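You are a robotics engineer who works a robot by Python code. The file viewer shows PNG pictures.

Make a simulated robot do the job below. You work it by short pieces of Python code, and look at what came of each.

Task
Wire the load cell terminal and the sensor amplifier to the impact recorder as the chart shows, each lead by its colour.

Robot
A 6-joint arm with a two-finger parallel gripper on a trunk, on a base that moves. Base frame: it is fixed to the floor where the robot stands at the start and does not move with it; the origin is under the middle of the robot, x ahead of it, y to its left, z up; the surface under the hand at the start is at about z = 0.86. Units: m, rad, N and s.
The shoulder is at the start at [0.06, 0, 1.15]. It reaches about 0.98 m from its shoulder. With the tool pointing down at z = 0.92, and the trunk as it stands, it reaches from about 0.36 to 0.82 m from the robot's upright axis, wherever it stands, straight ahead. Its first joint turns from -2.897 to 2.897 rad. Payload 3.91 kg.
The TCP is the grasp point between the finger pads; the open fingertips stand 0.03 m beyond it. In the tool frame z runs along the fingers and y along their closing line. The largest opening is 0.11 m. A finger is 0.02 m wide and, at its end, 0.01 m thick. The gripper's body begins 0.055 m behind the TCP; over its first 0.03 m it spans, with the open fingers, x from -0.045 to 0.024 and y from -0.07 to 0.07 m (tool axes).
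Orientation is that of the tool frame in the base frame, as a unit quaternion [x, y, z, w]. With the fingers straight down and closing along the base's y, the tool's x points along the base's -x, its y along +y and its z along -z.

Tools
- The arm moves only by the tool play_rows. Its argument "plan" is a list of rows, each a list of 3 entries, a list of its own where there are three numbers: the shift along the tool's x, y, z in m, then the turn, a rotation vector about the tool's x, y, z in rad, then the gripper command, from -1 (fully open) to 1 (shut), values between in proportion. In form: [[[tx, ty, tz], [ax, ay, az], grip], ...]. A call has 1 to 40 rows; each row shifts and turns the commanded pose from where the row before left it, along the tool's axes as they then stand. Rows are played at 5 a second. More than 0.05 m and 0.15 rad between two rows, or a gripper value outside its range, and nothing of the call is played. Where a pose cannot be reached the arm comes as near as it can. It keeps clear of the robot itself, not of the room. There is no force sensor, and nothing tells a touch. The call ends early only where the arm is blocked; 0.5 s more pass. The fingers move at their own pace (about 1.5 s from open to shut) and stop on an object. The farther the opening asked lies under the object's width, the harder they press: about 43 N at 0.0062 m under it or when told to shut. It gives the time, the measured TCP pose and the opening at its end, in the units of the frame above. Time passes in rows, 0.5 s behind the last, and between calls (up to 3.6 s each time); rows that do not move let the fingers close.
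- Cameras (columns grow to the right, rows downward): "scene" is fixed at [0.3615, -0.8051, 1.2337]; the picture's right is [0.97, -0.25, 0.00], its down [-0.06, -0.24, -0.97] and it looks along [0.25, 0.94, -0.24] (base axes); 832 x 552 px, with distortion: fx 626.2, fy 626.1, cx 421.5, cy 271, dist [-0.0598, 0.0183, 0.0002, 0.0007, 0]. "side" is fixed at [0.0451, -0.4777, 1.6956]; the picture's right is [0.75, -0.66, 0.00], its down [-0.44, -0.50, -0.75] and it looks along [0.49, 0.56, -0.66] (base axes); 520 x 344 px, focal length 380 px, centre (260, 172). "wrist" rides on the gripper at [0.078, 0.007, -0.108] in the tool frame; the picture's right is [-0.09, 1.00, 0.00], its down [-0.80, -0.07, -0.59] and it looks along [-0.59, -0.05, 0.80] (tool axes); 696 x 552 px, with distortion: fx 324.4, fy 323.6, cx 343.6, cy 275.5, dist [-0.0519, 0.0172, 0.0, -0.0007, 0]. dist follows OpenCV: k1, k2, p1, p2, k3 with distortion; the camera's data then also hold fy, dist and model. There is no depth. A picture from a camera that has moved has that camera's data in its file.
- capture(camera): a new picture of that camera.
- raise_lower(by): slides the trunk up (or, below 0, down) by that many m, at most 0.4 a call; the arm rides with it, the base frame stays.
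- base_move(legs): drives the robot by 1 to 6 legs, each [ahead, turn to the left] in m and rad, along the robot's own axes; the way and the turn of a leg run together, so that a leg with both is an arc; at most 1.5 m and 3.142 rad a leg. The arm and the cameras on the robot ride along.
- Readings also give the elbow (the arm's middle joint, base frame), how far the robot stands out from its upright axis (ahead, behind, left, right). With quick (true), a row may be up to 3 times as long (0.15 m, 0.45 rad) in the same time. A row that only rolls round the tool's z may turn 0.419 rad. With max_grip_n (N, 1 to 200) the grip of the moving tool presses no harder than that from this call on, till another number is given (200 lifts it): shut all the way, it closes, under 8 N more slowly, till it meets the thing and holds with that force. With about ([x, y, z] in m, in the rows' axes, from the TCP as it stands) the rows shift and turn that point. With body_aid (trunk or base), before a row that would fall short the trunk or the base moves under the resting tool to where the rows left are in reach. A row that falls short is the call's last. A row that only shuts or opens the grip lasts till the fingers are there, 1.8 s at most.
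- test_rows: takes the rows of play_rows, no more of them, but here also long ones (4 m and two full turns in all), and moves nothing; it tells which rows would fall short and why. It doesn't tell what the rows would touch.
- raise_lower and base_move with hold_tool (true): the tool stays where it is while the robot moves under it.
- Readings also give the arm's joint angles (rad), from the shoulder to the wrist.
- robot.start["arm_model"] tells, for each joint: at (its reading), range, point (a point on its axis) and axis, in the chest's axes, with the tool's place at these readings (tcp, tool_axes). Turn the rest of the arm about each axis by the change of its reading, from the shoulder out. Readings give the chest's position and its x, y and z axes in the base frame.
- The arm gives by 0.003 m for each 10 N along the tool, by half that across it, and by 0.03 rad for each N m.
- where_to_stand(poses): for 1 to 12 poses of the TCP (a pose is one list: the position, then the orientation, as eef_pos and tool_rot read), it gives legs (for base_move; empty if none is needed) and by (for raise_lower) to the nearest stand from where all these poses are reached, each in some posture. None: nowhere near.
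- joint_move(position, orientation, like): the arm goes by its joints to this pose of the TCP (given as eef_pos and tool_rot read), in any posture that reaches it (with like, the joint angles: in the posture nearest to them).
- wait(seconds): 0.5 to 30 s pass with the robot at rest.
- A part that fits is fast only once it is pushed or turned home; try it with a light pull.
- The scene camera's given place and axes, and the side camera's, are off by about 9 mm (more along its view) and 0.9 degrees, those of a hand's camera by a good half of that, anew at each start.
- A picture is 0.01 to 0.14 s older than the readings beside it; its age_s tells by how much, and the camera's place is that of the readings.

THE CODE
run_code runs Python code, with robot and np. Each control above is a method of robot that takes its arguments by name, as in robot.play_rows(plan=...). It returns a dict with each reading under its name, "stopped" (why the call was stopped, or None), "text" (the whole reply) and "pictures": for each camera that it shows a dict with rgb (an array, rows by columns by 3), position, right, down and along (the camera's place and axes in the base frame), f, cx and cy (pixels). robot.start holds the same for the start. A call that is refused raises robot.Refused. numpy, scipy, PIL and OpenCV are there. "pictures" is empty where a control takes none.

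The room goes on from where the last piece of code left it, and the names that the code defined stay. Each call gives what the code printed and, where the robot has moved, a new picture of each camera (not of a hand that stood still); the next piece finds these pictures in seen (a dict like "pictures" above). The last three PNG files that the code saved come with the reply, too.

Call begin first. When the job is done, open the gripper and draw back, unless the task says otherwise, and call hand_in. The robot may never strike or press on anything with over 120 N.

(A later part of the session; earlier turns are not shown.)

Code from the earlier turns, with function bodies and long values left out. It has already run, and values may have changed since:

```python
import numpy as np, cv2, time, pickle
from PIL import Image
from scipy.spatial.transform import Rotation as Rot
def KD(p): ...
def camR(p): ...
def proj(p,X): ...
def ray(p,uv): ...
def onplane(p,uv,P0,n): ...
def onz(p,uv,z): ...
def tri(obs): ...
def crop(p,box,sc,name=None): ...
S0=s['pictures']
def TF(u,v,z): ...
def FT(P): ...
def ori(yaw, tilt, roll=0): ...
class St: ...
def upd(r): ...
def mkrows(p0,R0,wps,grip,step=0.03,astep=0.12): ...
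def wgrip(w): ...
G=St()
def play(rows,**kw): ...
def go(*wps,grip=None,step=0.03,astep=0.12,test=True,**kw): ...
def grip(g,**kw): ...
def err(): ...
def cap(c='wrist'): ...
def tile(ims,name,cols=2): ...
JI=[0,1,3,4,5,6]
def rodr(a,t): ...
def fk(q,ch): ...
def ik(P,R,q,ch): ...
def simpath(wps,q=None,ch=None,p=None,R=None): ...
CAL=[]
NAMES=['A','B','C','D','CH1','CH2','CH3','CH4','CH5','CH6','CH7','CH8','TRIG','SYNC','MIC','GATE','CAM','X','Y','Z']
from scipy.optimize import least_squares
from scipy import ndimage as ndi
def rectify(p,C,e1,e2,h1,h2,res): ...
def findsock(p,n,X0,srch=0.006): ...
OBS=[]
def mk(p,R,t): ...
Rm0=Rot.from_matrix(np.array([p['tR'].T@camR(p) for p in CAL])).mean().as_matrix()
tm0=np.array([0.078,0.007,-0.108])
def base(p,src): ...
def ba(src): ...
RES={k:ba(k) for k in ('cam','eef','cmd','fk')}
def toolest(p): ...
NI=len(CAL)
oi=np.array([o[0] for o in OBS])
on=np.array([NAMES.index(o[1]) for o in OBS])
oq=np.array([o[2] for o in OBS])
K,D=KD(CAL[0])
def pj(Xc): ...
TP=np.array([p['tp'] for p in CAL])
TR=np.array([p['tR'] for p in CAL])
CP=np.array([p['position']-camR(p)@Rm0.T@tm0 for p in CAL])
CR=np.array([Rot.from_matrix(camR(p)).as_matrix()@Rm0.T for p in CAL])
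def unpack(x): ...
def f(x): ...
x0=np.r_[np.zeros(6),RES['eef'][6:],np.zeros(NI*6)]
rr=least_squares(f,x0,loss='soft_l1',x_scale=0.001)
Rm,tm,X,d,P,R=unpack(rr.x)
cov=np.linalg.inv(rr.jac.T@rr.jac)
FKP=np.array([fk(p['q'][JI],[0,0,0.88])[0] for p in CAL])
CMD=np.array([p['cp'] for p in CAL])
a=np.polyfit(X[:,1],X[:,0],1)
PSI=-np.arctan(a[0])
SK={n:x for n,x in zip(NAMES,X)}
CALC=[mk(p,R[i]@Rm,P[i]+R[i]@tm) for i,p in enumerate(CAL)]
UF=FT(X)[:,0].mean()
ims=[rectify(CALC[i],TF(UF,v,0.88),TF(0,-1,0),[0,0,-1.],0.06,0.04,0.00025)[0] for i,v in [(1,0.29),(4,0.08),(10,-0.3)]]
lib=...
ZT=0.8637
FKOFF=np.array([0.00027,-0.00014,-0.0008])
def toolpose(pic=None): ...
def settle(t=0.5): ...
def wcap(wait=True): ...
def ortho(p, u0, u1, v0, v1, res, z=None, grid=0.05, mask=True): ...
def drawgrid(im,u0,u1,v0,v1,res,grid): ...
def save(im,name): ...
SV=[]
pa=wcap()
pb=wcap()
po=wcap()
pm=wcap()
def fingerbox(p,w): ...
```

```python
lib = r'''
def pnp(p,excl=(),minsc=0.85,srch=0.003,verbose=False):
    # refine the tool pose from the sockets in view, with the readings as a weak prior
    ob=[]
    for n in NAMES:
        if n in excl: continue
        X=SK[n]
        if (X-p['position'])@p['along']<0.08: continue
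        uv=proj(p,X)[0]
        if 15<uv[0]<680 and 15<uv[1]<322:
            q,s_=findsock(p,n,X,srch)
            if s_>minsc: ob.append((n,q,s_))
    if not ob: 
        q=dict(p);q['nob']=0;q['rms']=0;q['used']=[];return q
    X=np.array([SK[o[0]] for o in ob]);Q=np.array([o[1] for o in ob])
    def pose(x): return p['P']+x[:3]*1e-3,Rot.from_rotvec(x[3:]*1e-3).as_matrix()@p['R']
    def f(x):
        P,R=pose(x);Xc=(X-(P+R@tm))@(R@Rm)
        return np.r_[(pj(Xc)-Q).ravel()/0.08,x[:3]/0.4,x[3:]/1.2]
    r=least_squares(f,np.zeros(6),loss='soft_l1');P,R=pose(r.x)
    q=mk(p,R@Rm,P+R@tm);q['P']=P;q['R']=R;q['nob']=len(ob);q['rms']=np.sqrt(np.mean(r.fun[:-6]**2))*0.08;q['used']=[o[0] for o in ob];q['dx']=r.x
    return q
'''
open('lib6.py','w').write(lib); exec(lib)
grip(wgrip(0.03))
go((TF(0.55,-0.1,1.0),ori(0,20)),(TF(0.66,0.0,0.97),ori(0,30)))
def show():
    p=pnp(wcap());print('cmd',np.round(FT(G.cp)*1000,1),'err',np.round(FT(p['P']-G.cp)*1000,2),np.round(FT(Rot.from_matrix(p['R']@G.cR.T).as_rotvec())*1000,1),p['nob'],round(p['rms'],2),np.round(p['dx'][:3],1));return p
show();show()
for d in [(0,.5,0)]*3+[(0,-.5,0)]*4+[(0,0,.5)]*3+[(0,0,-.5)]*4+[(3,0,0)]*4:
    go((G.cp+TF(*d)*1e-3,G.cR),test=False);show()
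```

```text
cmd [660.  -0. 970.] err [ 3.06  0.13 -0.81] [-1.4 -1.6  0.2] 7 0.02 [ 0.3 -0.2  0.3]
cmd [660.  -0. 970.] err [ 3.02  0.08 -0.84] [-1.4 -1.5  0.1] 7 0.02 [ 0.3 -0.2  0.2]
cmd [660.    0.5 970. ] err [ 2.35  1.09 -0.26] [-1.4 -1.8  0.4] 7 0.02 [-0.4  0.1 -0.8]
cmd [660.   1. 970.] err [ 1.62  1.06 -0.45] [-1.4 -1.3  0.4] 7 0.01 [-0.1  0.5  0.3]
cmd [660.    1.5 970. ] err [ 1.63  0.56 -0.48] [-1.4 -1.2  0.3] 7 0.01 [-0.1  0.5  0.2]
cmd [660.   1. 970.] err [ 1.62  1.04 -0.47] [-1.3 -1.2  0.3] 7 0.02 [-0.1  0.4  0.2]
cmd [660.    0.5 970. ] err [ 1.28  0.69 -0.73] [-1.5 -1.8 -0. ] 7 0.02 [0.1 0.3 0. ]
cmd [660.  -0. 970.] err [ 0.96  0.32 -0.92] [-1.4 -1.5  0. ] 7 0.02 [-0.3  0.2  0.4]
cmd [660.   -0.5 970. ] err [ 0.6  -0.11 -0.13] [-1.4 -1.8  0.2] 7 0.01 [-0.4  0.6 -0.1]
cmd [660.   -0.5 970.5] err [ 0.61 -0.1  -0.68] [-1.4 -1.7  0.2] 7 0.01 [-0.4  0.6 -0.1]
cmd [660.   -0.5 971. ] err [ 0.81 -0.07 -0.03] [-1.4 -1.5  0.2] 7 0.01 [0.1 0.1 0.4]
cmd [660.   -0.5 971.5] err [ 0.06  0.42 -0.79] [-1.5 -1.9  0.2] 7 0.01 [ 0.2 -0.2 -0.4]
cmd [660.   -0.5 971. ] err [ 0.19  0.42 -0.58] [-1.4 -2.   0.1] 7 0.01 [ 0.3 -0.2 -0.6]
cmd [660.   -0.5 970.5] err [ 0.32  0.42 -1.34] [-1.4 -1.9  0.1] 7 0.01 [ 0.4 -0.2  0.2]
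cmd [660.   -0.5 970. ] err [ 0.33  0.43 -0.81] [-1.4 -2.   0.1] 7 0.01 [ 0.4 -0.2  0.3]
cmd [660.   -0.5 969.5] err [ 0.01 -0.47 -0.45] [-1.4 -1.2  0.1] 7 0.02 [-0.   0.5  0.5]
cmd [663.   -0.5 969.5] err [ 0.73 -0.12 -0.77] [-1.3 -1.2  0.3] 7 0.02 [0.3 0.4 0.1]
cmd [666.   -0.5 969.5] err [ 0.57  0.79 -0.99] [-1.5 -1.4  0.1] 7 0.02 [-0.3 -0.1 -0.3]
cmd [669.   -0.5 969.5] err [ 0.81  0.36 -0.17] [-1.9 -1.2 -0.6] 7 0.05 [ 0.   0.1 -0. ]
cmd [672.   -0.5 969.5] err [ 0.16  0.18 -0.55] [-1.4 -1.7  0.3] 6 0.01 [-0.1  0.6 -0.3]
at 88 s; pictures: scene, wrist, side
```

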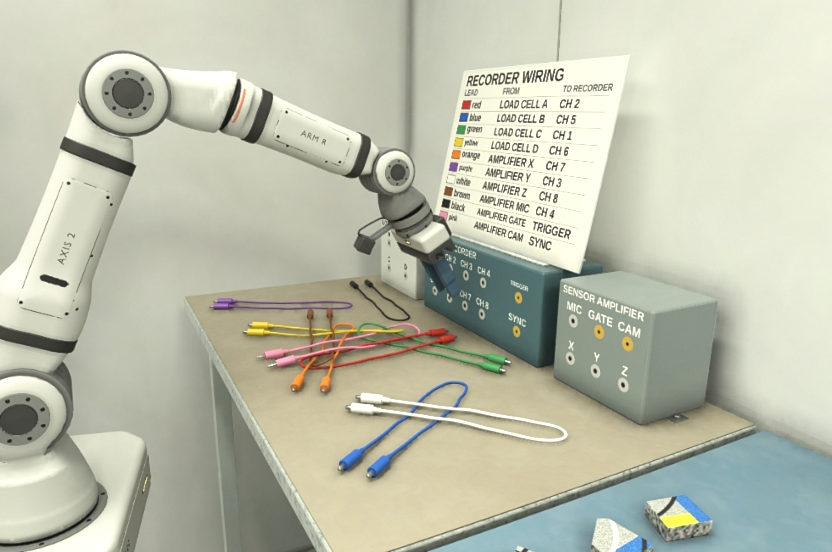

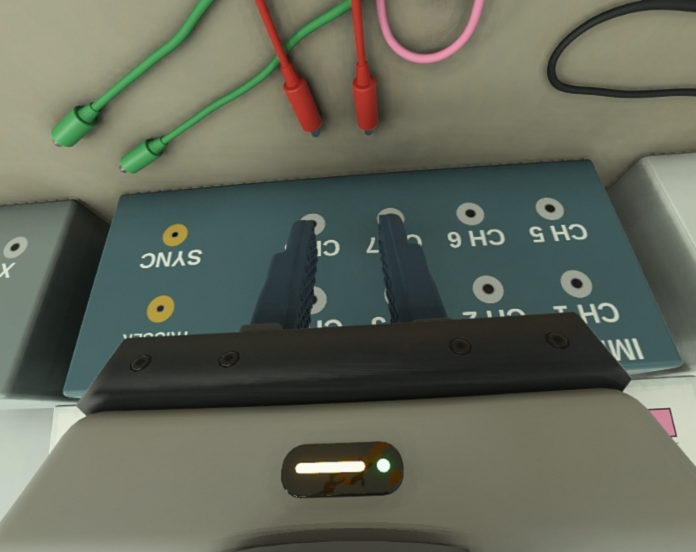

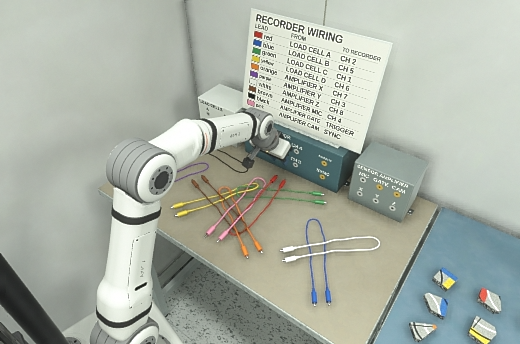

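```python
lib = r'''
from scipy.optimize import minimize
DIM=dict(rb=0.0065,Lb=0.029,r1=0.004,r2=0.0028,Lc=0.010,Lp=0.010,rp=0.003,rc=0.00225)
def circ(c,a,r,n=24):
    e1=np.cross(a,[0,0,1.]);e1/=np.linalg.norm(e1);e2=np.cross(a,e1);t=np.linspace(0,2*np.pi,n,endpoint=False)
    return c+r*(np.cos(t)[:,None]*e1+np.sin(t)[:,None]*e2)
def wproj(p,X):
    Xc=(np.atleast_2d(X)-p['position'])@camR(p);K,D=KD(p)
    x=Xc[:,0]/Xc[:,2];y=Xc[:,1]/Xc[:,2];r2=x*x+y*y;k=1+D[0]*r2+D[1]*r2*r2
    return np.c_[(x*k+2*D[2]*x*y+D[3]*(r2+2*x*x))*K[0,0]+K[0,2],(y*k+D[2]*(r2+2*y*y)+2*D[3]*x*y)*K[1,1]+K[1,2]]
def plugparts(S,a,d=None):
    # S: centre of the shoulder (front face of the body); a: direction of the pin
    d=d or DIM
    body=np.r_[circ(S,a,d['rb']),circ(S-a*d['Lb'],a,d['rb'])]
    boot=np.r_[circ(S-a*d['Lb'],a,d['r1']),circ(S-a*(d['Lb']+d['Lc']),a,d['r2'])]
    rp=d['rp'];pin=np.vstack([circ(S,a,rp)]+[circ(S+a*(d['Lp']-rp+rp*np.sin(t)),a,rp*np.cos(t)+1e-6) for t in(0,.4,.8,1.2,1.57)])
    return body,boot,pin
def hull(uv): return cv2.convexHull(uv.astype(np.float32))[:,0,:]
def overlay(p,S,a,sc=6,half=45,d=None,col=(0,255,255),c=None,flip=False,extra=()):
    if c is None: c=wproj(p,S-a*0.012)[0]
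    x0=int(max(0,c[0]-half));y0=int(max(0,c[1]-half))
    im=crop(p,(x0,y0,x0+2*half,y0+2*half),sc).copy()
    T=lambda uv:np.round(((uv-[x0,y0]+0.5)*sc-0.5)*16).astype(np.int32)
    o=im.copy()
    for P in plugparts(S,a,d): cv2.polylines(o,[T(hull(wproj(p,P)))],True,col,1,cv2.LINE_AA,4)
    cv2.polylines(o,[T(wproj(p,circ(S-a*(d or DIM)['Lb'],a,(d or DIM)['rb'])))],True,col,1,cv2.LINE_AA,4)
    for E in extra: cv2.polylines(o,[T(wproj(p,E))],True,(255,0,255),1,cv2.LINE_AA,4)
    im=cv2.addWeighted(im,0.4,o,0.6,0)
    return im[::-1,::-1] if flip else im
def dirv(yaw,pitch=0):
    y=np.radians(yaw);t=np.radians(pitch);return TF(np.cos(y)*np.cos(t),np.sin(y)*np.cos(t),np.sin(t))
def sil_samples(p,S,a,d=None,n=10):
    # points on the body's outline in the picture, with outward normals
    d=d or DIM
    w=p['position']-S;w=w-a*(w@a);D_=np.linalg.norm(w);w/=D_;s_=np.cross(a,w)
    ca=d['rb']/D_;sa=np.sqrt(1-ca*ca)
    pts=[];tan=[];kind=[]
    for sg in(-1,1):
        for t in np.linspace(0.08,0.92,n):
            pts.append(S-a*d['Lb']*t+d['rb']*(w*ca+sg*s_*sa));tan.append(a);kind.append(0)
    for e,C in((1,S),(-1,S-a*d['Lb'])):
        vis=(p['position']-C)@a*e>0
        for t in np.radians([-70,-55,-40,-25,-10,10,25,40,55,70]):
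            r=(-w if vis else w)*np.cos(t)+s_*np.sin(t)
            pts.append(C+d['rb']*r);tan.append(np.cross(a,r));kind.append(1 if e>0 else 2)
    pts=np.array(pts);uv=wproj(p,pts);t2=wproj(p,pts+np.array(tan)*1e-4)-uv;t2/=np.linalg.norm(t2,axis=1,keepdims=True)
    nr=np.c_[-t2[:,1],t2[:,0]];c=wproj(p,S-a*d['Lb']/2)[0];nr*=np.sign(np.sum((uv-c)*nr,1))[:,None]
    return uv,nr,np.array(kind)
def colmap(p,col):
    im=p['rgb'].astype(np.float32);r,g,b=im[...,0],im[...,1],im[...,2];s_=im.sum(2)+40
    return {'green':(2*g-r-b)/s_,'red':(2*r-g-b)/s_,'blue':(2*b-r-g)/s_,'yellow':(r+g-2*b)/s_,'orange':(r-b)/s_*1.5,'purple':(r+b-2*g)/s_*1.5,'pink':(r+0.6*b-1.6*g)/s_*2.5,'brown':(r-g)/s_*3,'white':b/255*1.5,'black':-np.log(s_)*0.6}[col]
def edges(p,M,uv,nr,rng):
    t=np.arange(-rng,rng+0.01,0.25);P=uv[:,None,:]+t[None,:,None]*nr[:,None,:]
    v=ndi.map_coordinates(M,[P[...,1],P[...,0]],order=1,mode='nearest');g=-ndi.gaussian_filter1d(v,2.5,axis=1,order=1,mode='nearest')*4
    i=np.clip(g.argmax(1),1,len(t)-2);k=np.arange(len(uv));a,b,c=g[k,i-1],g[k,i],g[k,i+1]
    off=t[i]+0.25*np.clip(0.5*(a-c)/(a-2*b+c-1e-9),-1,1)
    return uv+off[:,None]*nr,np.where((i>1)&(i<len(t)-2),b,0)
def fitplug(ps,col,model,x0,prior=None,rngs=(6,4,3,2,2),valid=None):
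    # model(x)->(S,a,dims)
    Ms=[colmap(p,col) for p in ps];x=np.array(x0,float)
    for rng in rngs:
        E=[]
        for p,M in zip(ps,Ms):
            uv,nr,kd=sil_samples(p,*model(x));q,g=edges(p,M,uv,nr,rng)
            w=np.clip(g/max(np.percentile(g,70),1e-6),0,1);w[w<0.3]=0
            w[(uv[:,0]<4)|(uv[:,1]<4)|(uv[:,0]>M.shape[1]-5)|(uv[:,1]>M.shape[0]-5)]=0
            if valid: w=w*valid(p,uv,kd)
            E.append((q,nr,w))
        def f(x):
            o=[np.sum((sil_samples(p,*model(x))[0]-q)*nr,1)*w for p,(q,nr,w) in zip(ps,E)]
            if prior is not None: o.append((x-np.array(x0))/np.array(prior))
            return np.concatenate(o)
        r=least_squares(f,x,loss='cauchy',f_scale=0.5,diff_step=None);x=r.x
    n=sum(len(e[2]) for e in E);w=np.concatenate([e[2] for e in E]);res=np.abs(r.fun[:n])[w>0]
    return x,(round(float(np.median(res)),2),int((res<0.5).sum()),n)
'''
open('lib7.py','w').write(lib); exec(lib)
ps=[CALC[i] for i in(6,8,9,10,11,12)]
print(FT(onz(CALC[10],[(547,93),(597,76)],ZT+0.0065)))
A_,B_=FT(onz(CALC[10],[(547,93),(597,76)],ZT+0.0065));yw=np.degrees(np.arctan2(*(A_-B_)[1::-1]))
def model(x): return TF(x[0]*1e-3,x[1]*1e-3,ZT+x[2]*1e-3),dirv(x[3],x[4]),dict(DIM,rb=x[5]*1e-3,Lb=x[6]*1e-3)
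x,q=fitplug(ps,'green',model,[A_[0]*1e3,A_[1]*1e3,6.5,yw,0,6.5,29]);print(x,q)
tile([overlay(p,*model(x)[:2],sc=4,half=55,d=model(x)[2]) for p in ps],'a.png',3)
```

```text
[[ 0.6735 -0.1676  0.8702]
 [ 0.6639 -0.1445  0.8702]]
[ 675.9708 -167.5449    3.0674  -63.5942   -0.3196    5.9482   26.9668] (0.11, 205, 240)
at 88 s; pictures: a.png
```

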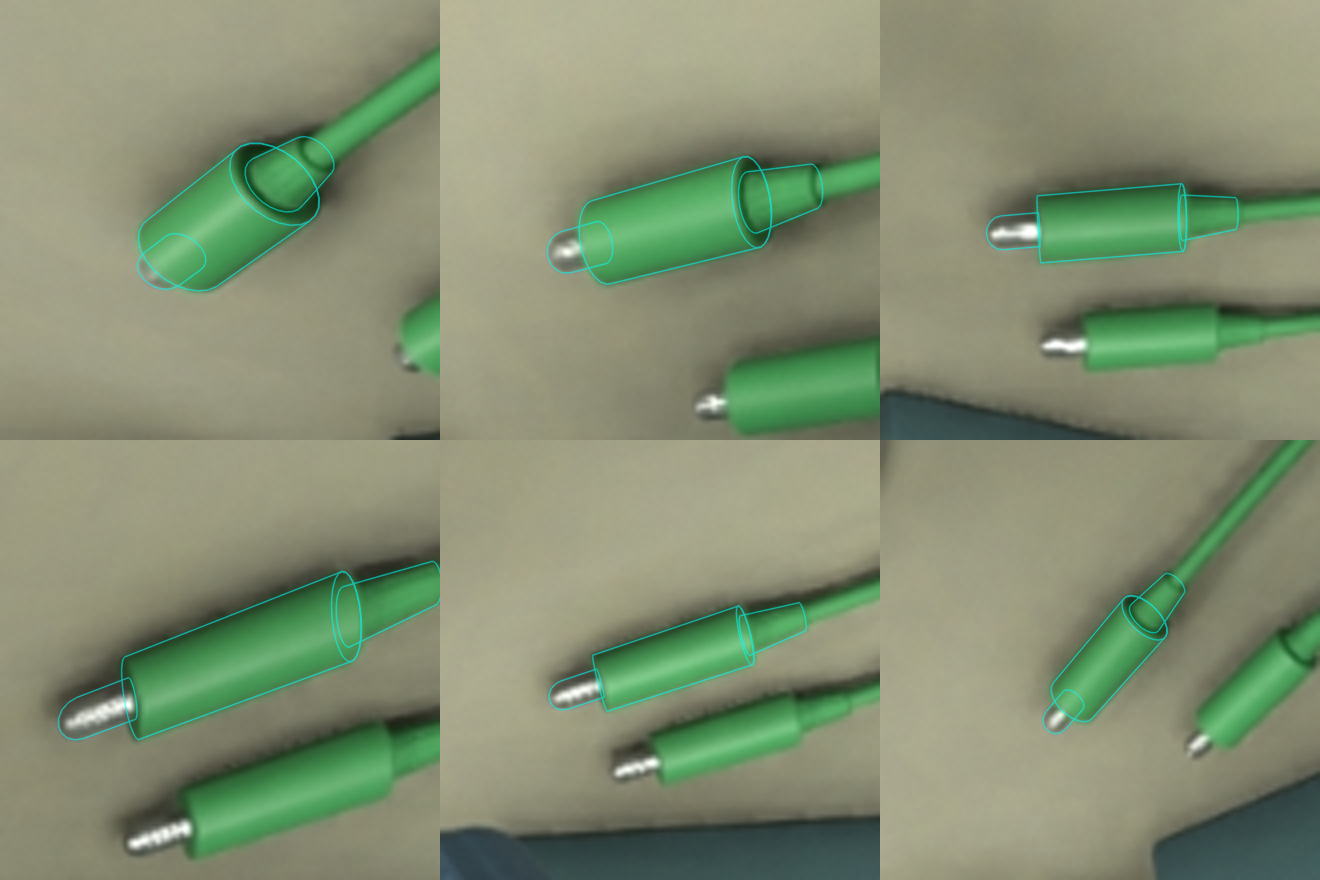

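```python
ZT=0.8608;DIM.update(rb=0.006,Lb=0.027)
def model(x): return TF(x[0]*1e-3,x[1]*1e-3,ZT+x[2]*1e-3),dirv(x[3],x[4]),dict(DIM,rb=x[5]*1e-3,Lb=x[6]*1e-3)
ims=[];PL={}
A_,B_=FT(onz(CALC[1],[(495,88),(448,88)],ZT+0.006));yw=np.degrees(np.arctan2(*(A_-B_)[1::-1]))
for nm,col,ps,x0 in [('k','black',[CALC[i] for i in(1,0,2)],[A_[0]*1e3,A_[1]*1e3,6,yw]),('p','pink',[SV[1],SV[2],SV[3]],[384,38,6,180]),('o','orange',[SV[2],SV[1],SV[3]],[393,-97,6,-125]),('r','red',[CALC[i] for i in(4,6,8,12)]+[pa],[692,16,6,3]),('y','yellow',[SV[0],SV[1],SV[2]],[401,189,6,148])]:
    x,q=fitplug(ps,col,model,x0+[0,6,27]);print(col,x,q);PL[nm]=model(x)[:2]
    if nm in 'kp': ims+=[overlay(p,*model(x)[:2],sc=4,half=50,d=dict(model(x)[2],rp=0.00175)) for p in ps]
tile(ims,'a.png',3)
```

```text
black [663.7049 378.3839   5.9116  83.4768  -1.7363   5.8791  27.5725] (0.1, 108, 120)
pink [381.6521  37.5001   7.249  183.147   -1.5697   6.4793  27.3015] (0.12, 62, 120)
<string>:36: RuntimeWarning: invalid value encountered in sqrt
orange [ 390.9758  -96.8346    7.5757 -123.0358   -3.6584    3.131    28.346 ] (0.28, 67, 120)
red [686.6649  15.7423   5.8498   4.5716  -4.5096   5.9203  27.3485] (0.18, 175, 200)
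yellow [399.7283 189.4085   6.6833 149.5052  -0.1737   6.5172  26.88  ] (0.19, 68, 120)
at 88 s; pictures: a.png
```

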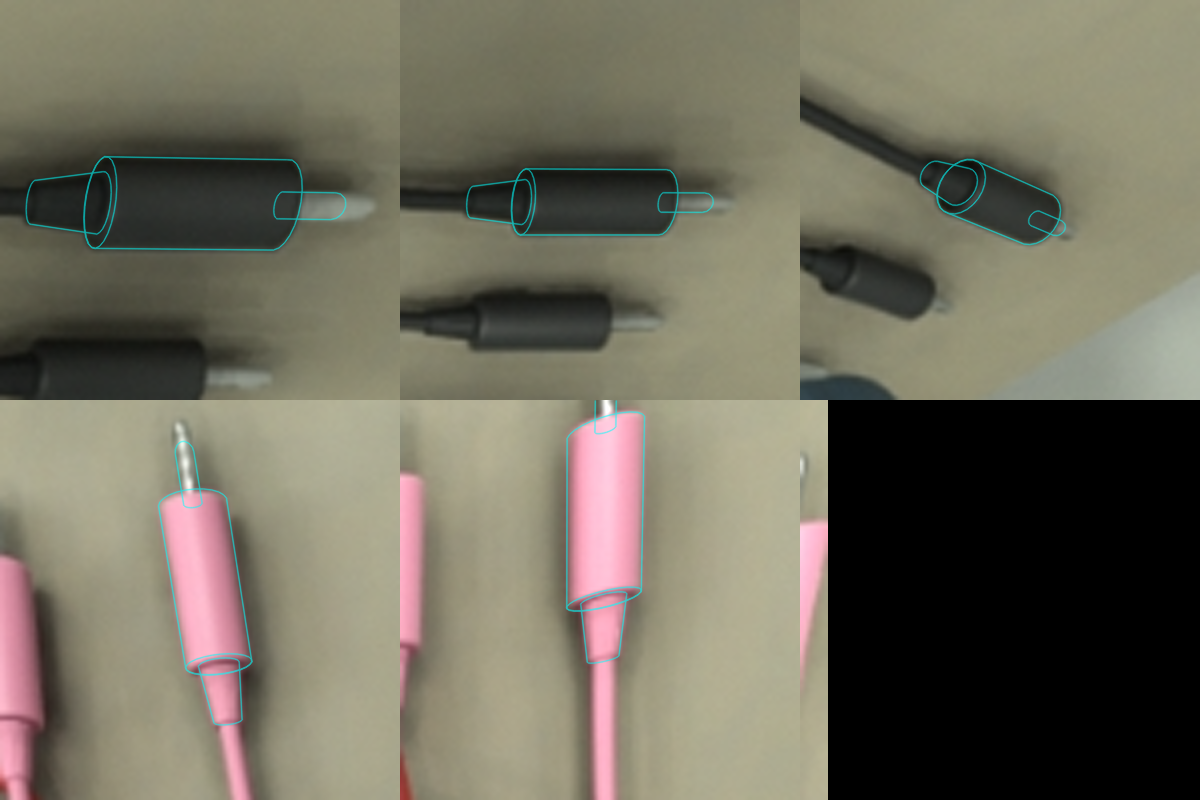

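```python
def calfix(p,man,extra):
    def cam(x): return mk(p,Rot.from_rotvec(x[3:]*1e-3).as_matrix()@Rot.from_matrix(camR(p)).as_matrix(),p['position']+x[:3]*1e-3)
    X=np.array([SK[n] for n in man]);Q=np.array(list(man.values()))
    r=least_squares(lambda x:np.r_[(wproj(cam(x),X)-Q).ravel()/1.0,x[:3]/9,x[3:]/15],np.zeros(6));x=r.x
    for it in range(2):
        ob=[]
        for n in NAMES:
            q,s_=findsock(cam(x),n,SK[n],0.008)
            if s_>0.7: ob.append((SK[n],q))
        X=np.array([o[0] for o in ob]);Q=np.array([o[1] for o in ob])
        E=[]
        for col,(S,a) in extra:
            uv,nr,kd=sil_samples(cam(x),S,a);q,g=edges(p,colmap(p,col),uv,nr,3);E.append((S,a,q,nr,(g>0.3*g.max())*1.))
        def f(x):
            c=cam(x);return np.concatenate([(wproj(c,X)-Q).ravel()/0.15,x[:3]/9,x[3:]/15]+[np.sum((sil_samples(c,S,a)[0]-q)*nr,1)*w/0.8 for S,a,q,nr,w in E])
        r=least_squares(f,x,loss='soft_l1');x=r.x
    print(len(ob),x,np.sqrt(np.mean(r.fun[:2*len(ob)]**2))*0.15);return cam(x)
ex=[('pink',(TF(.3817,.0375,ZT+.0065),dirv(183))),('yellow',(TF(.3997,.1894,ZT+.0065),dirv(149.5))),('green',(TF(.676,-.1675,ZT+.006),dirv(-63.6))),('red',PL['r'])]
SC=calfix(S0['scene'],{'A':(389,243),'D':(405.5,275.5),'CH1':(435.3,262.3),'CH4':(483,282.5),'CH8':(481.6,314),'TRIG':(518,297.4),'SYNC':(516.2,331.3),'MIC':(573,320.8),'Z':(622.8,384.6)},ex)
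SD=calfix(S0['side'],{'A':(208,113.5),'D':(226,133.5),'CH1':(254,133),'CH4':(296,151),'CH8':(295,164.5),'TRIG':(323.6,163),'SYNC':(322,176.5),'MIC':(362.5,179.5),'Z':(392,207.5)},ex)
def fcap(c='scene'):
    p=cap(c);B=SC if c=='scene' else SD;return mk(p,camR(B),B['position'])
tile([overlay(SC,S,a,sc=8,half=20) for c,(S,a) in ex]+[overlay(SD,S,a,sc=8,half=20) for c,(S,a) in ex],'a.png',4)
pickle.dump(dict(SK=SK,PSI=PSI,Rm=Rm,tm=tm,Rm0=Rm0,SC=SC,SD=SD),open('cal.pkl','wb'))
```

```text
20 [ -6.8466  -3.0182  -6.6418  -1.3926 -16.5244  -8.9553] 0.0515077281512776
20 [-10.2354  -8.9315   4.8545  -0.1823   8.6304   2.6649] 0.034000884816553646
at 88 s; pictures: a.png
```

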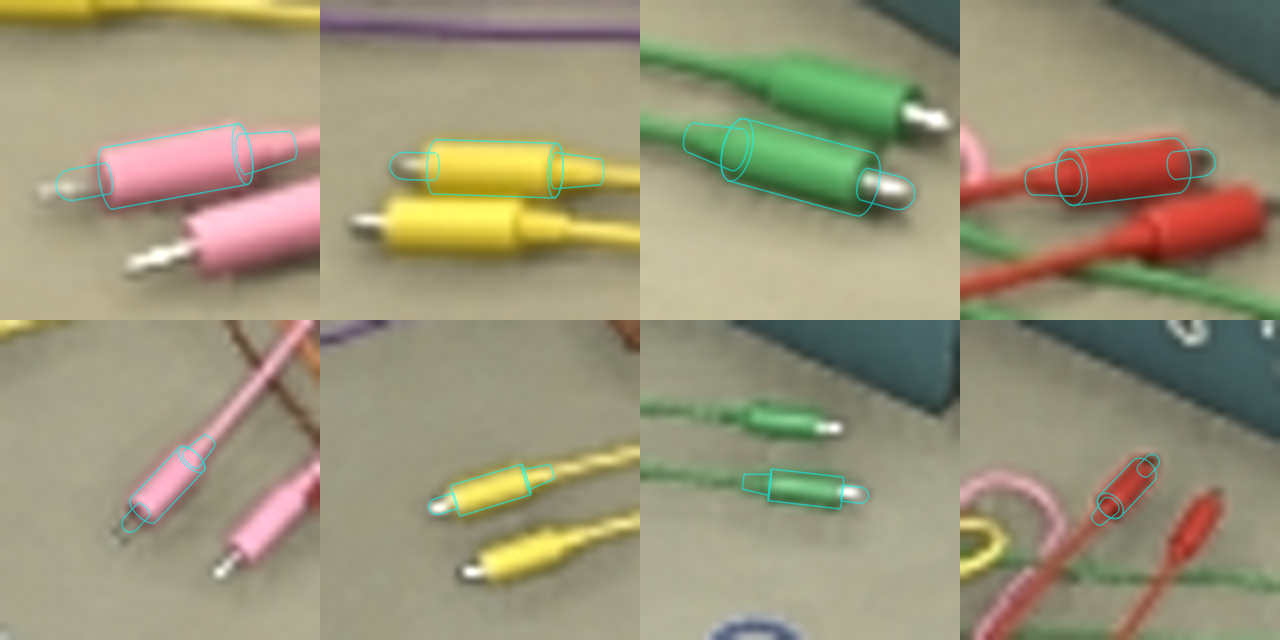

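```python
lib = r'''
def gmask(w):
    m=np.full((552,696),255,np.uint8)
    cv2.fillPoly(m,[np.array([(0,552),(0,470),(60,400),(90,335),(200,328),(590,303),(625,330),(645,390),(696,440),(696,552)])],0)
    P=np.zeros(3);cam=dict(position=tm,right=Rm[:,0],down=Rm[:,1],along=Rm[:,2],f=K[0,0],fy=K[1,1],cx=K[0,2],cy=K[1,2],dist=D)
    for sg in(-1,1):
        pts=np.array([[x,sg*(w/2+y),z] for x in(-.012,.012) for y,z in((-.001,.032),(.012,.032),(.019,.012),(.022,-.055),(-.001,-.055))])
        cv2.fillPoly(m,[np.round(hull(wproj(cam,pts))).astype(np.int32)],0)
    m[:2]=0;m[:,:2]=0;m[:,-2:]=0
    return m
def mosaic(ps,u0,u1,v0,v1,res,z=None,grid=0.05):
    z=ZT+0.004 if z is None else z;best=None
    for p in ps:
        C=TF((u0+u1)/2,(v0+v1)/2,z);a=(TF(0,-1,0),TF(-1,0,0),(v1-v0)/2,(u1-u0)/2,res)
        im,X=rectify(p,C,*a);m,_=rectify(dict(p,rgb=gmask(p['w'])),C,*a)
        d=X-p['position'];n=np.linalg.norm(d,axis=2);sc_=(-d[...,2]/n)**2/n*(m>250)*((d@p['along'])/n>0.5)
        if best is None: best=sc_;out=im*(sc_>0)[...,None]
        else: k=sc_>best;out[k]=im[k];best=np.maximum(best,sc_)
    return drawgrid(out.astype(np.uint8),u0,u1,v0,v1,res,grid) if grid else out
def survey(vs=(0.26,0.0,-0.26),name='map.png',res=0.0007,z=1.07):
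    ps=[];sw=False
    if abs(FT(G.cp)[1]-vs[0])>abs(FT(G.cp)[1]-vs[-1]): vs=vs[::-1]
    if G.cp[2]<z-0.03: go((np.r_[G.cp[:2],z-0.02],G.cR))
    for v in vs:
        for u,t in ([(0.47,-15),(0.60,-5)][::-1 if sw else 1]):
            goyaw(TF(u,v,z),0,t,grip=-1);ps.append(wcap())
        sw=not sw
    G.sv=ps
    save(mosaic(ps,0.31,0.75,max(-0.46,min(vs)-0.25),min(0.46,max(vs)+0.25),res),name);return ps
def curyaw():
    # yaw of the hand, unwrapped by the joints
    y=FT(G.cR[:,1]);a=np.degrees(np.arctan2(-y[0],y[1]));q=G.q
    est=np.degrees(-q[0]-PSI-q[6]-q[4]*np.cos(q[5]))
    return a+360*np.round((est-a)/360)
def curtilt(): return np.degrees(np.arcsin(np.clip(-G.cR[2,0],-1,1)))
def yawpath(P,yaw,tilt):
    y0=curyaw();t0=curtilt();n=int(max(1,np.ceil(abs(yaw-y0)/25)))
    return [(G.cp+(P-G.cp)*k/n,ori(y0+(yaw-y0)*k/n,t0+(tilt-t0)*k/n)) for k in range(1,n+1)]
def goyaw(P,yaw,tilt,**kw):
    kw.setdefault('astep',0.145);kw.setdefault('step',0.04)
    return go(*yawpath(P,yaw,tilt),**kw)
def fine(P,R,tol=0.0006,n=4,verbose=False):
    # closed loop on the readings
    for i in range(n):
        settle();Pm,Rr=toolpose();e=P-Pm
        if np.linalg.norm(e)<tol: break
        go((G.cp+e*0.6,R),test=False)
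    else: settle();e=P-toolpose()[0]
    return np.round(FT(e)*1000,1)
def footprint(p,P,R,w,half=0.04,res=0.0002,z=None):
    c=FT(P+R[:,2]*0.03);u0,u1,v0,v1=c[0]-half,c[0]+half,c[1]-half,c[1]+half
    im=ortho(p,u0,u1,v0,v1,res,z=z,grid=0.02)
    for sg in(-1,1):
        q=FT(P+np.array([[x,sg*(w/2+y),0.03] for x,y in((-.01,0),(.01,0),(.01,.01),(-.01,.01))])@R.T)
        cv2.polylines(im,[np.round(np.c_[(v1-q[:,1])/res,(u1-q[:,0])/res]).astype(np.int32)],True,(255,0,255),1)
    return im
'''
open('lib8.py','w').write(lib); exec(lib)
go((TF(0.6,0,1.03),ori(0,15)))
print(curyaw(),curtilt())
survey();
```

```text
-1.590277340731762e-15 14.99999999999998
at 102 s; pictures: scene, wrist, side, map.png
```

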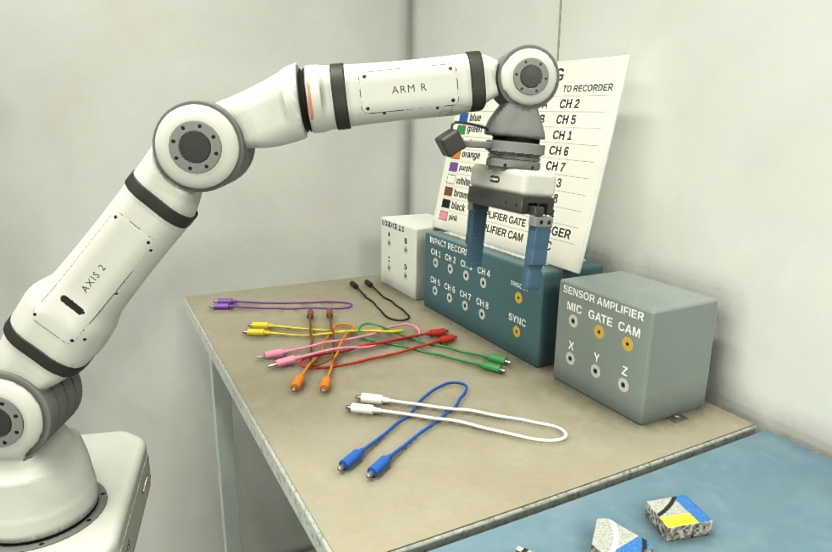

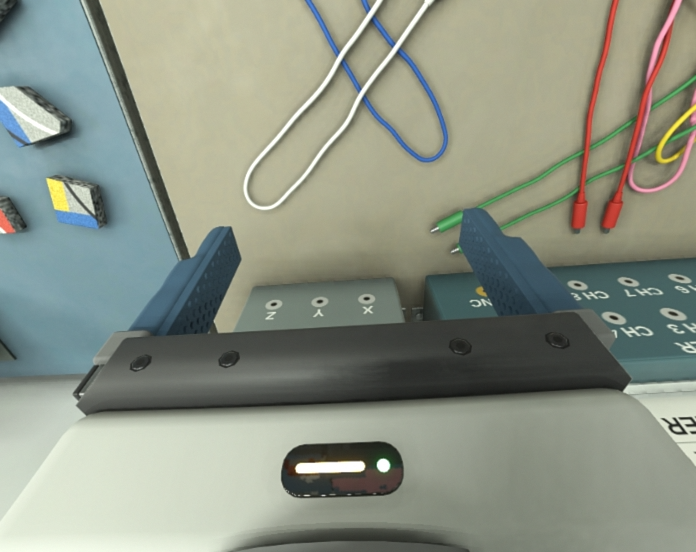

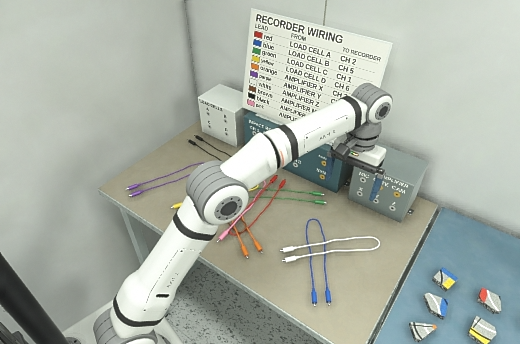

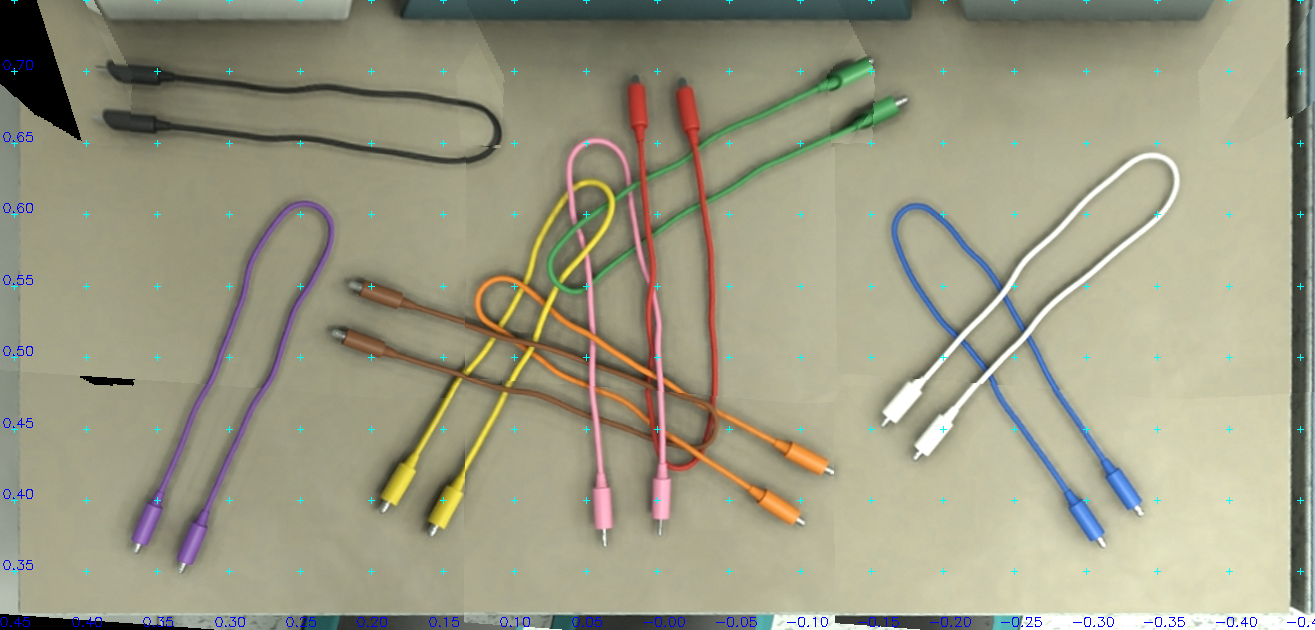

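```python
lib = r'''
def hovercable(u,v,yaw,w=0.018,name='a.png'):
    if G.cp[2]<0.97: go((np.r_[G.cp[:2],0.98],G.cR))
    goyaw(TF(u,v,max(G.cp[2],0.98)),yaw,0,grip=wgrip(0.05));go((TF(u,v,ZT+0.075),ori(yaw,0)))
    p=wcap();G.hv=p
    if name: save(footprint(p,TF(u,v,ZT+0.03),ori(yaw,0),w),name)
    return p
def takecable(u,v,yaw,w=0.018,dz=0.0006):
    R=ori(yaw,0);P=TF(u,v,ZT+0.03+dz)
    go((P+[0,0,0.015],R),grip=wgrip(w));grip(wgrip(w));fine(P+[0,0,0.015],R,0.001,2)
    go((G.cp-[0,0,0.013],R),step=0.005);print('pos err',fine(P,R,0.0007))
    grip(1);settle();print('width',G.w)
'''
open('lib9.py','w').write(lib); exec(lib)
hovercable(0.644,0.0585,-32);
```

```text
at 106 s; pictures: scene, wrist, side, a.png
```

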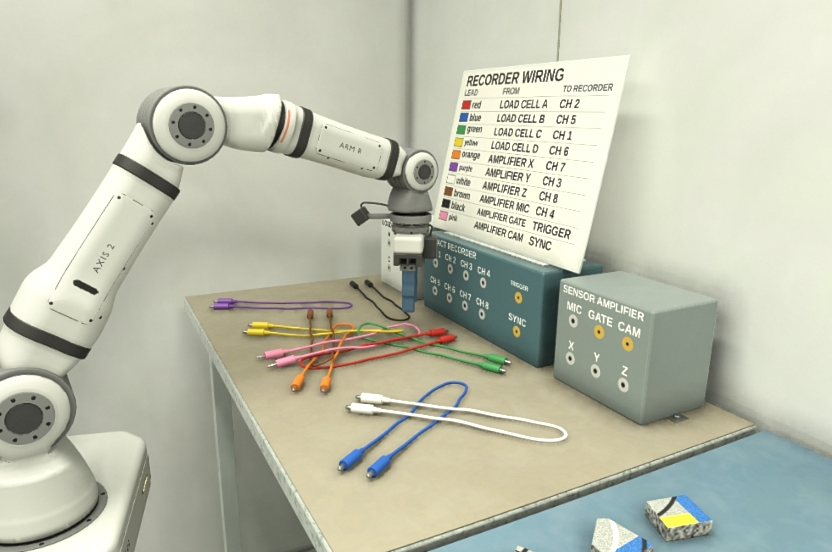

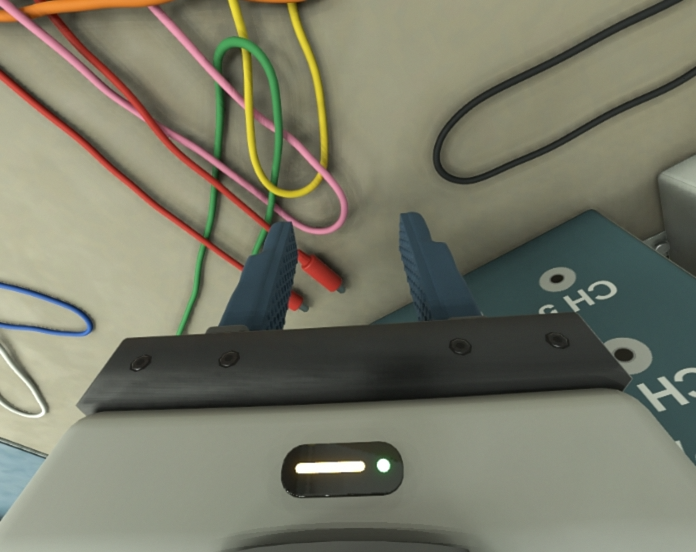

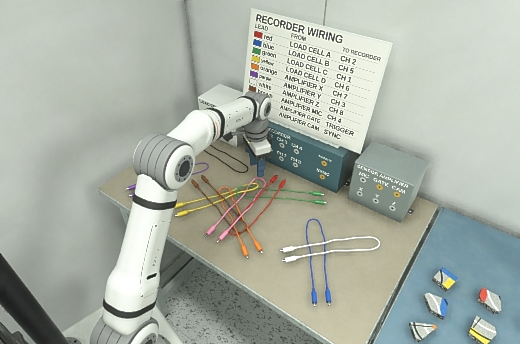

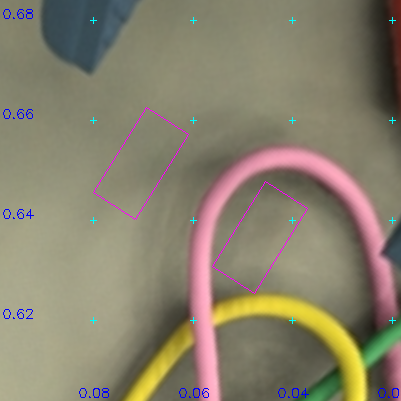

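```python
takecable(0.644,0.0585,-32,w=0.014)
p=wcap()
go((G.cp+[0,0,0.04],G.cR),(TF(0.63,0.055,ZT+0.14),G.cR),step=0.012);settle();print(G.w)
save(crop(cap('scene'),(200,200,560,420),3),'a.png')
```

```text
pos err [-0.7  0.2 -1.5]
width 0.0025
0.0026
at 122 s; pictures: scene, wrist, side, a.png
```

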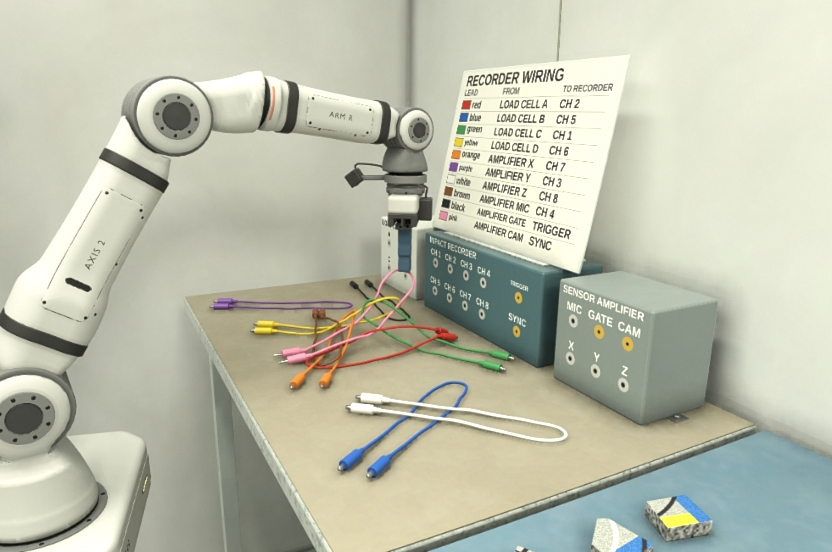

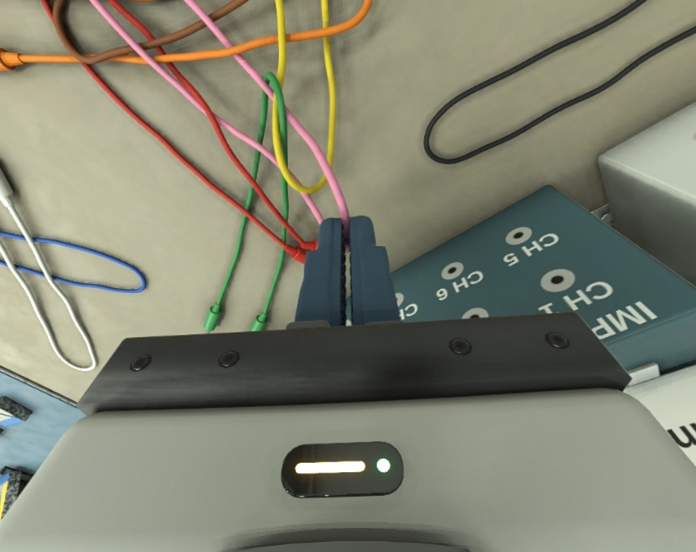

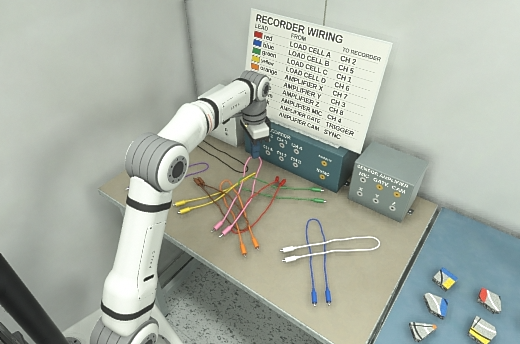

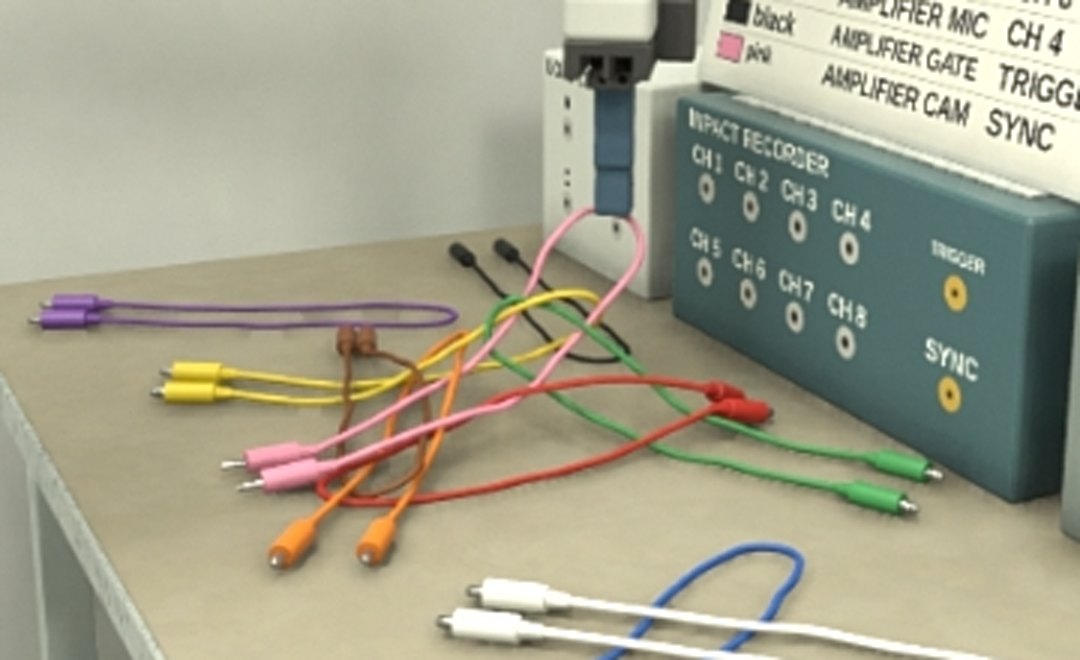

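```python
ims=[]
for u,v,z in [(0.62,0.05,0.20),(0.60,0.05,0.25),(0.58,0.05,0.30),(0.56,0.05,0.34)]:
    go((TF(u,v,ZT+z),G.cR),step=0.012);settle();print(G.w)
    ims.append(crop(cap('scene'),(200,110,560,420),2))
tile(ims,'a.png')
```

```text
0.0026
0.0026
0.0026
0.0026
at 132 s; pictures: scene, wrist, side, a.png
```

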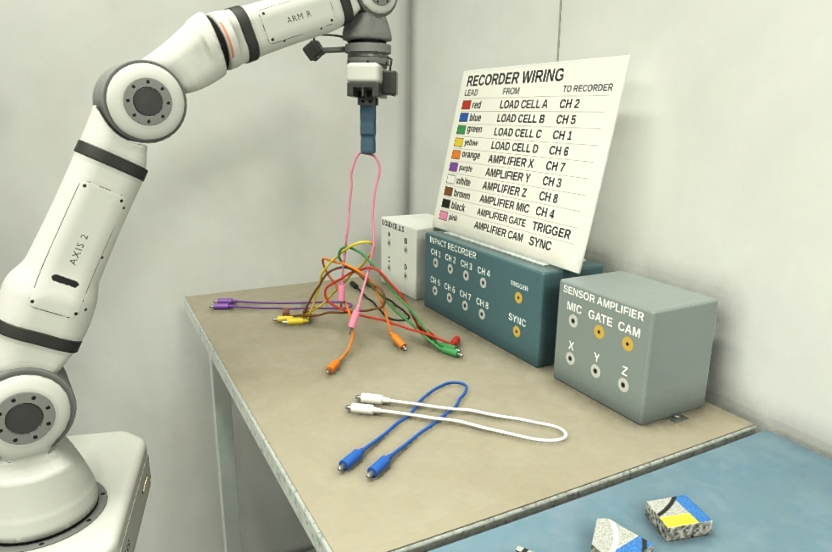

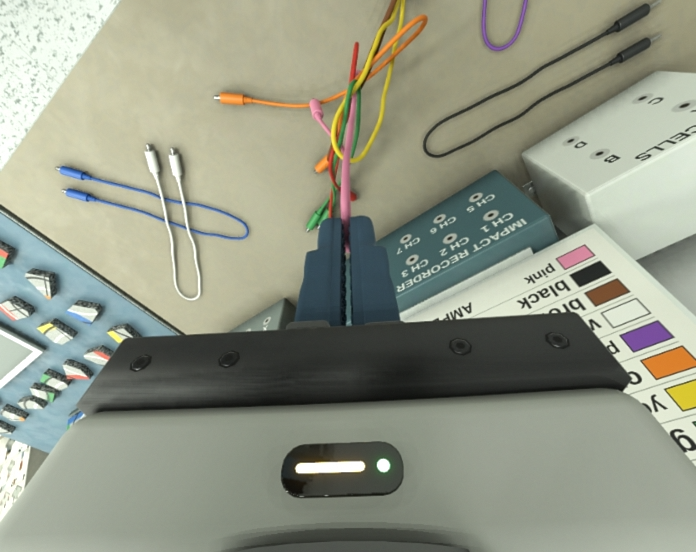

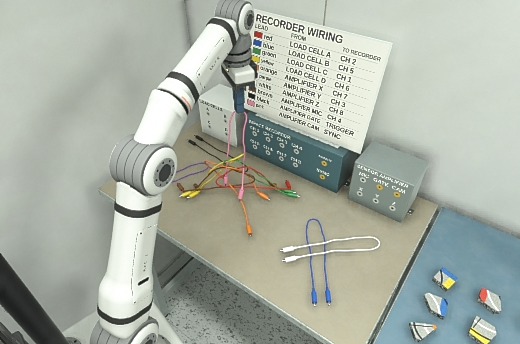

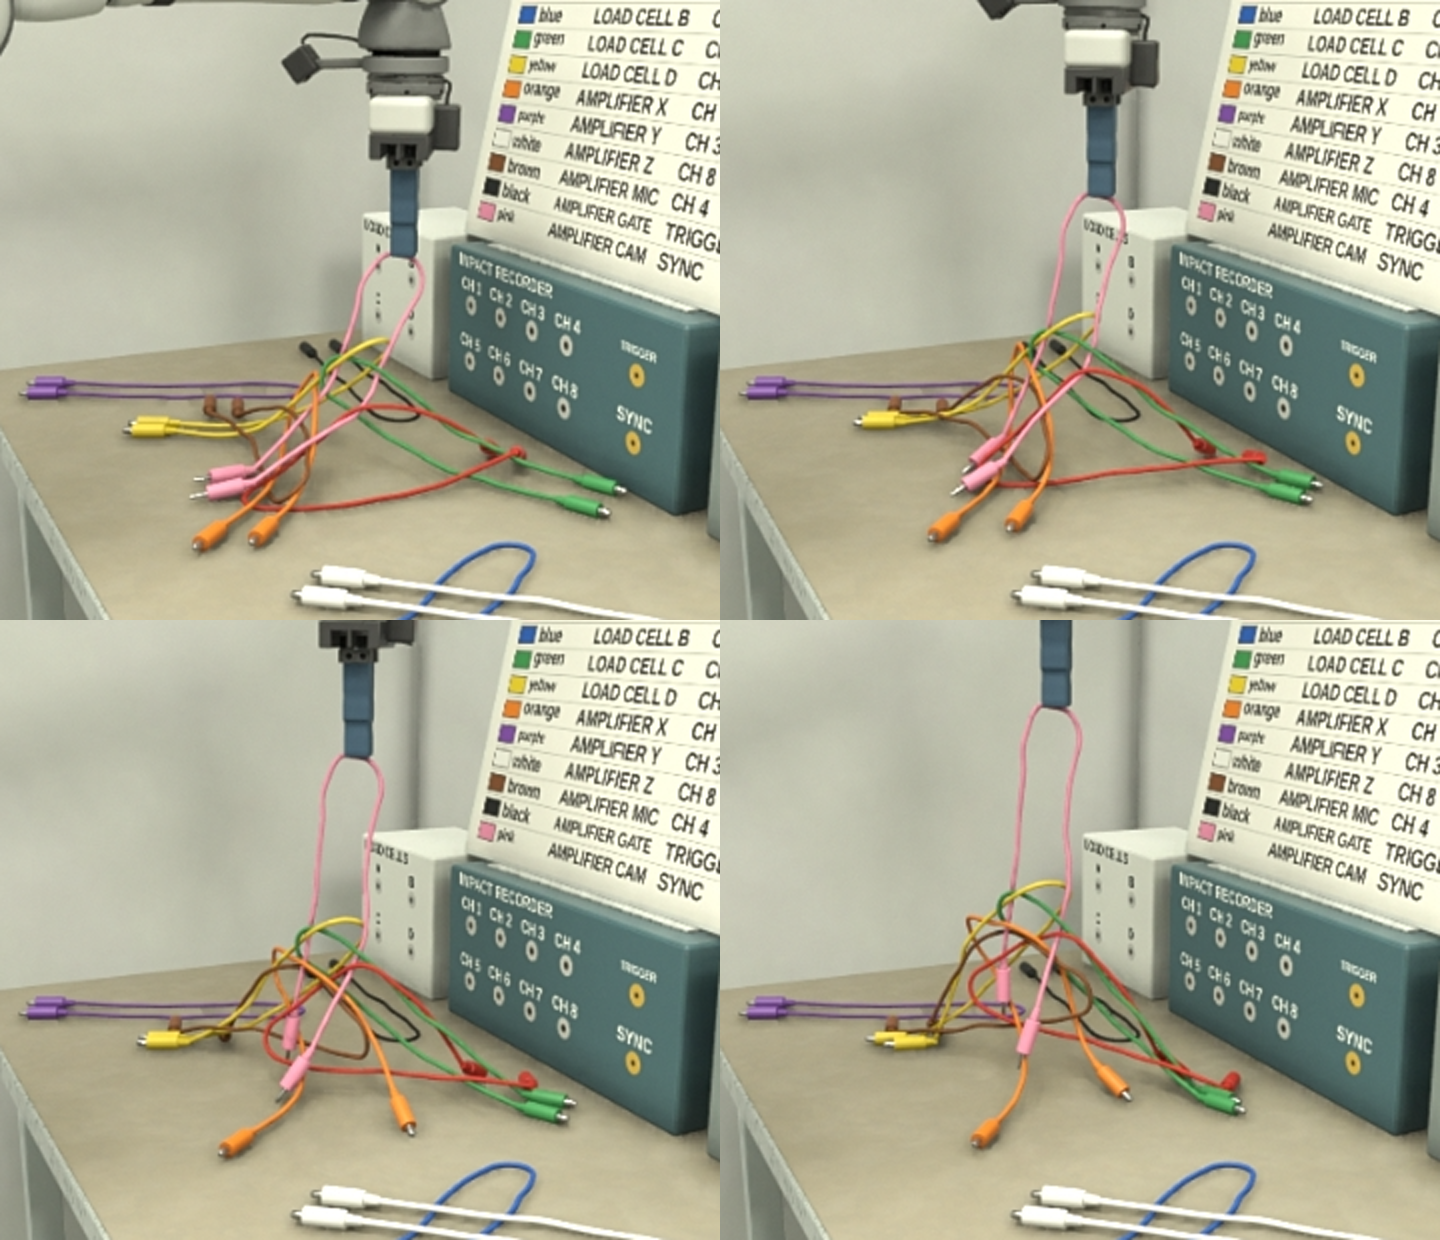

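```python
def jiggle(vec,n=4,**kw):
    t=G.cR.T@np.array(vec,float);g=G.grip
    rows=[]
    for i in range(n): rows+=[[t.tolist(),[0,0,0],g],[(-t).tolist(),[0,0,0],g]]
    play(rows,**kw);settle()
ims=[]
jiggle([0,0,0.04],5);print(G.w);ims.append(crop(cap('scene'),(220,130,520,420),2.4))
jiggle(TF(0,0.04,0),4);print(G.w);ims.append(crop(cap('scene'),(220,130,520,420),2.4))
tile(ims,'a.png')
```

```text
0.0026
0.0026
at 139 s; pictures: scene, wrist, side, a.png
```

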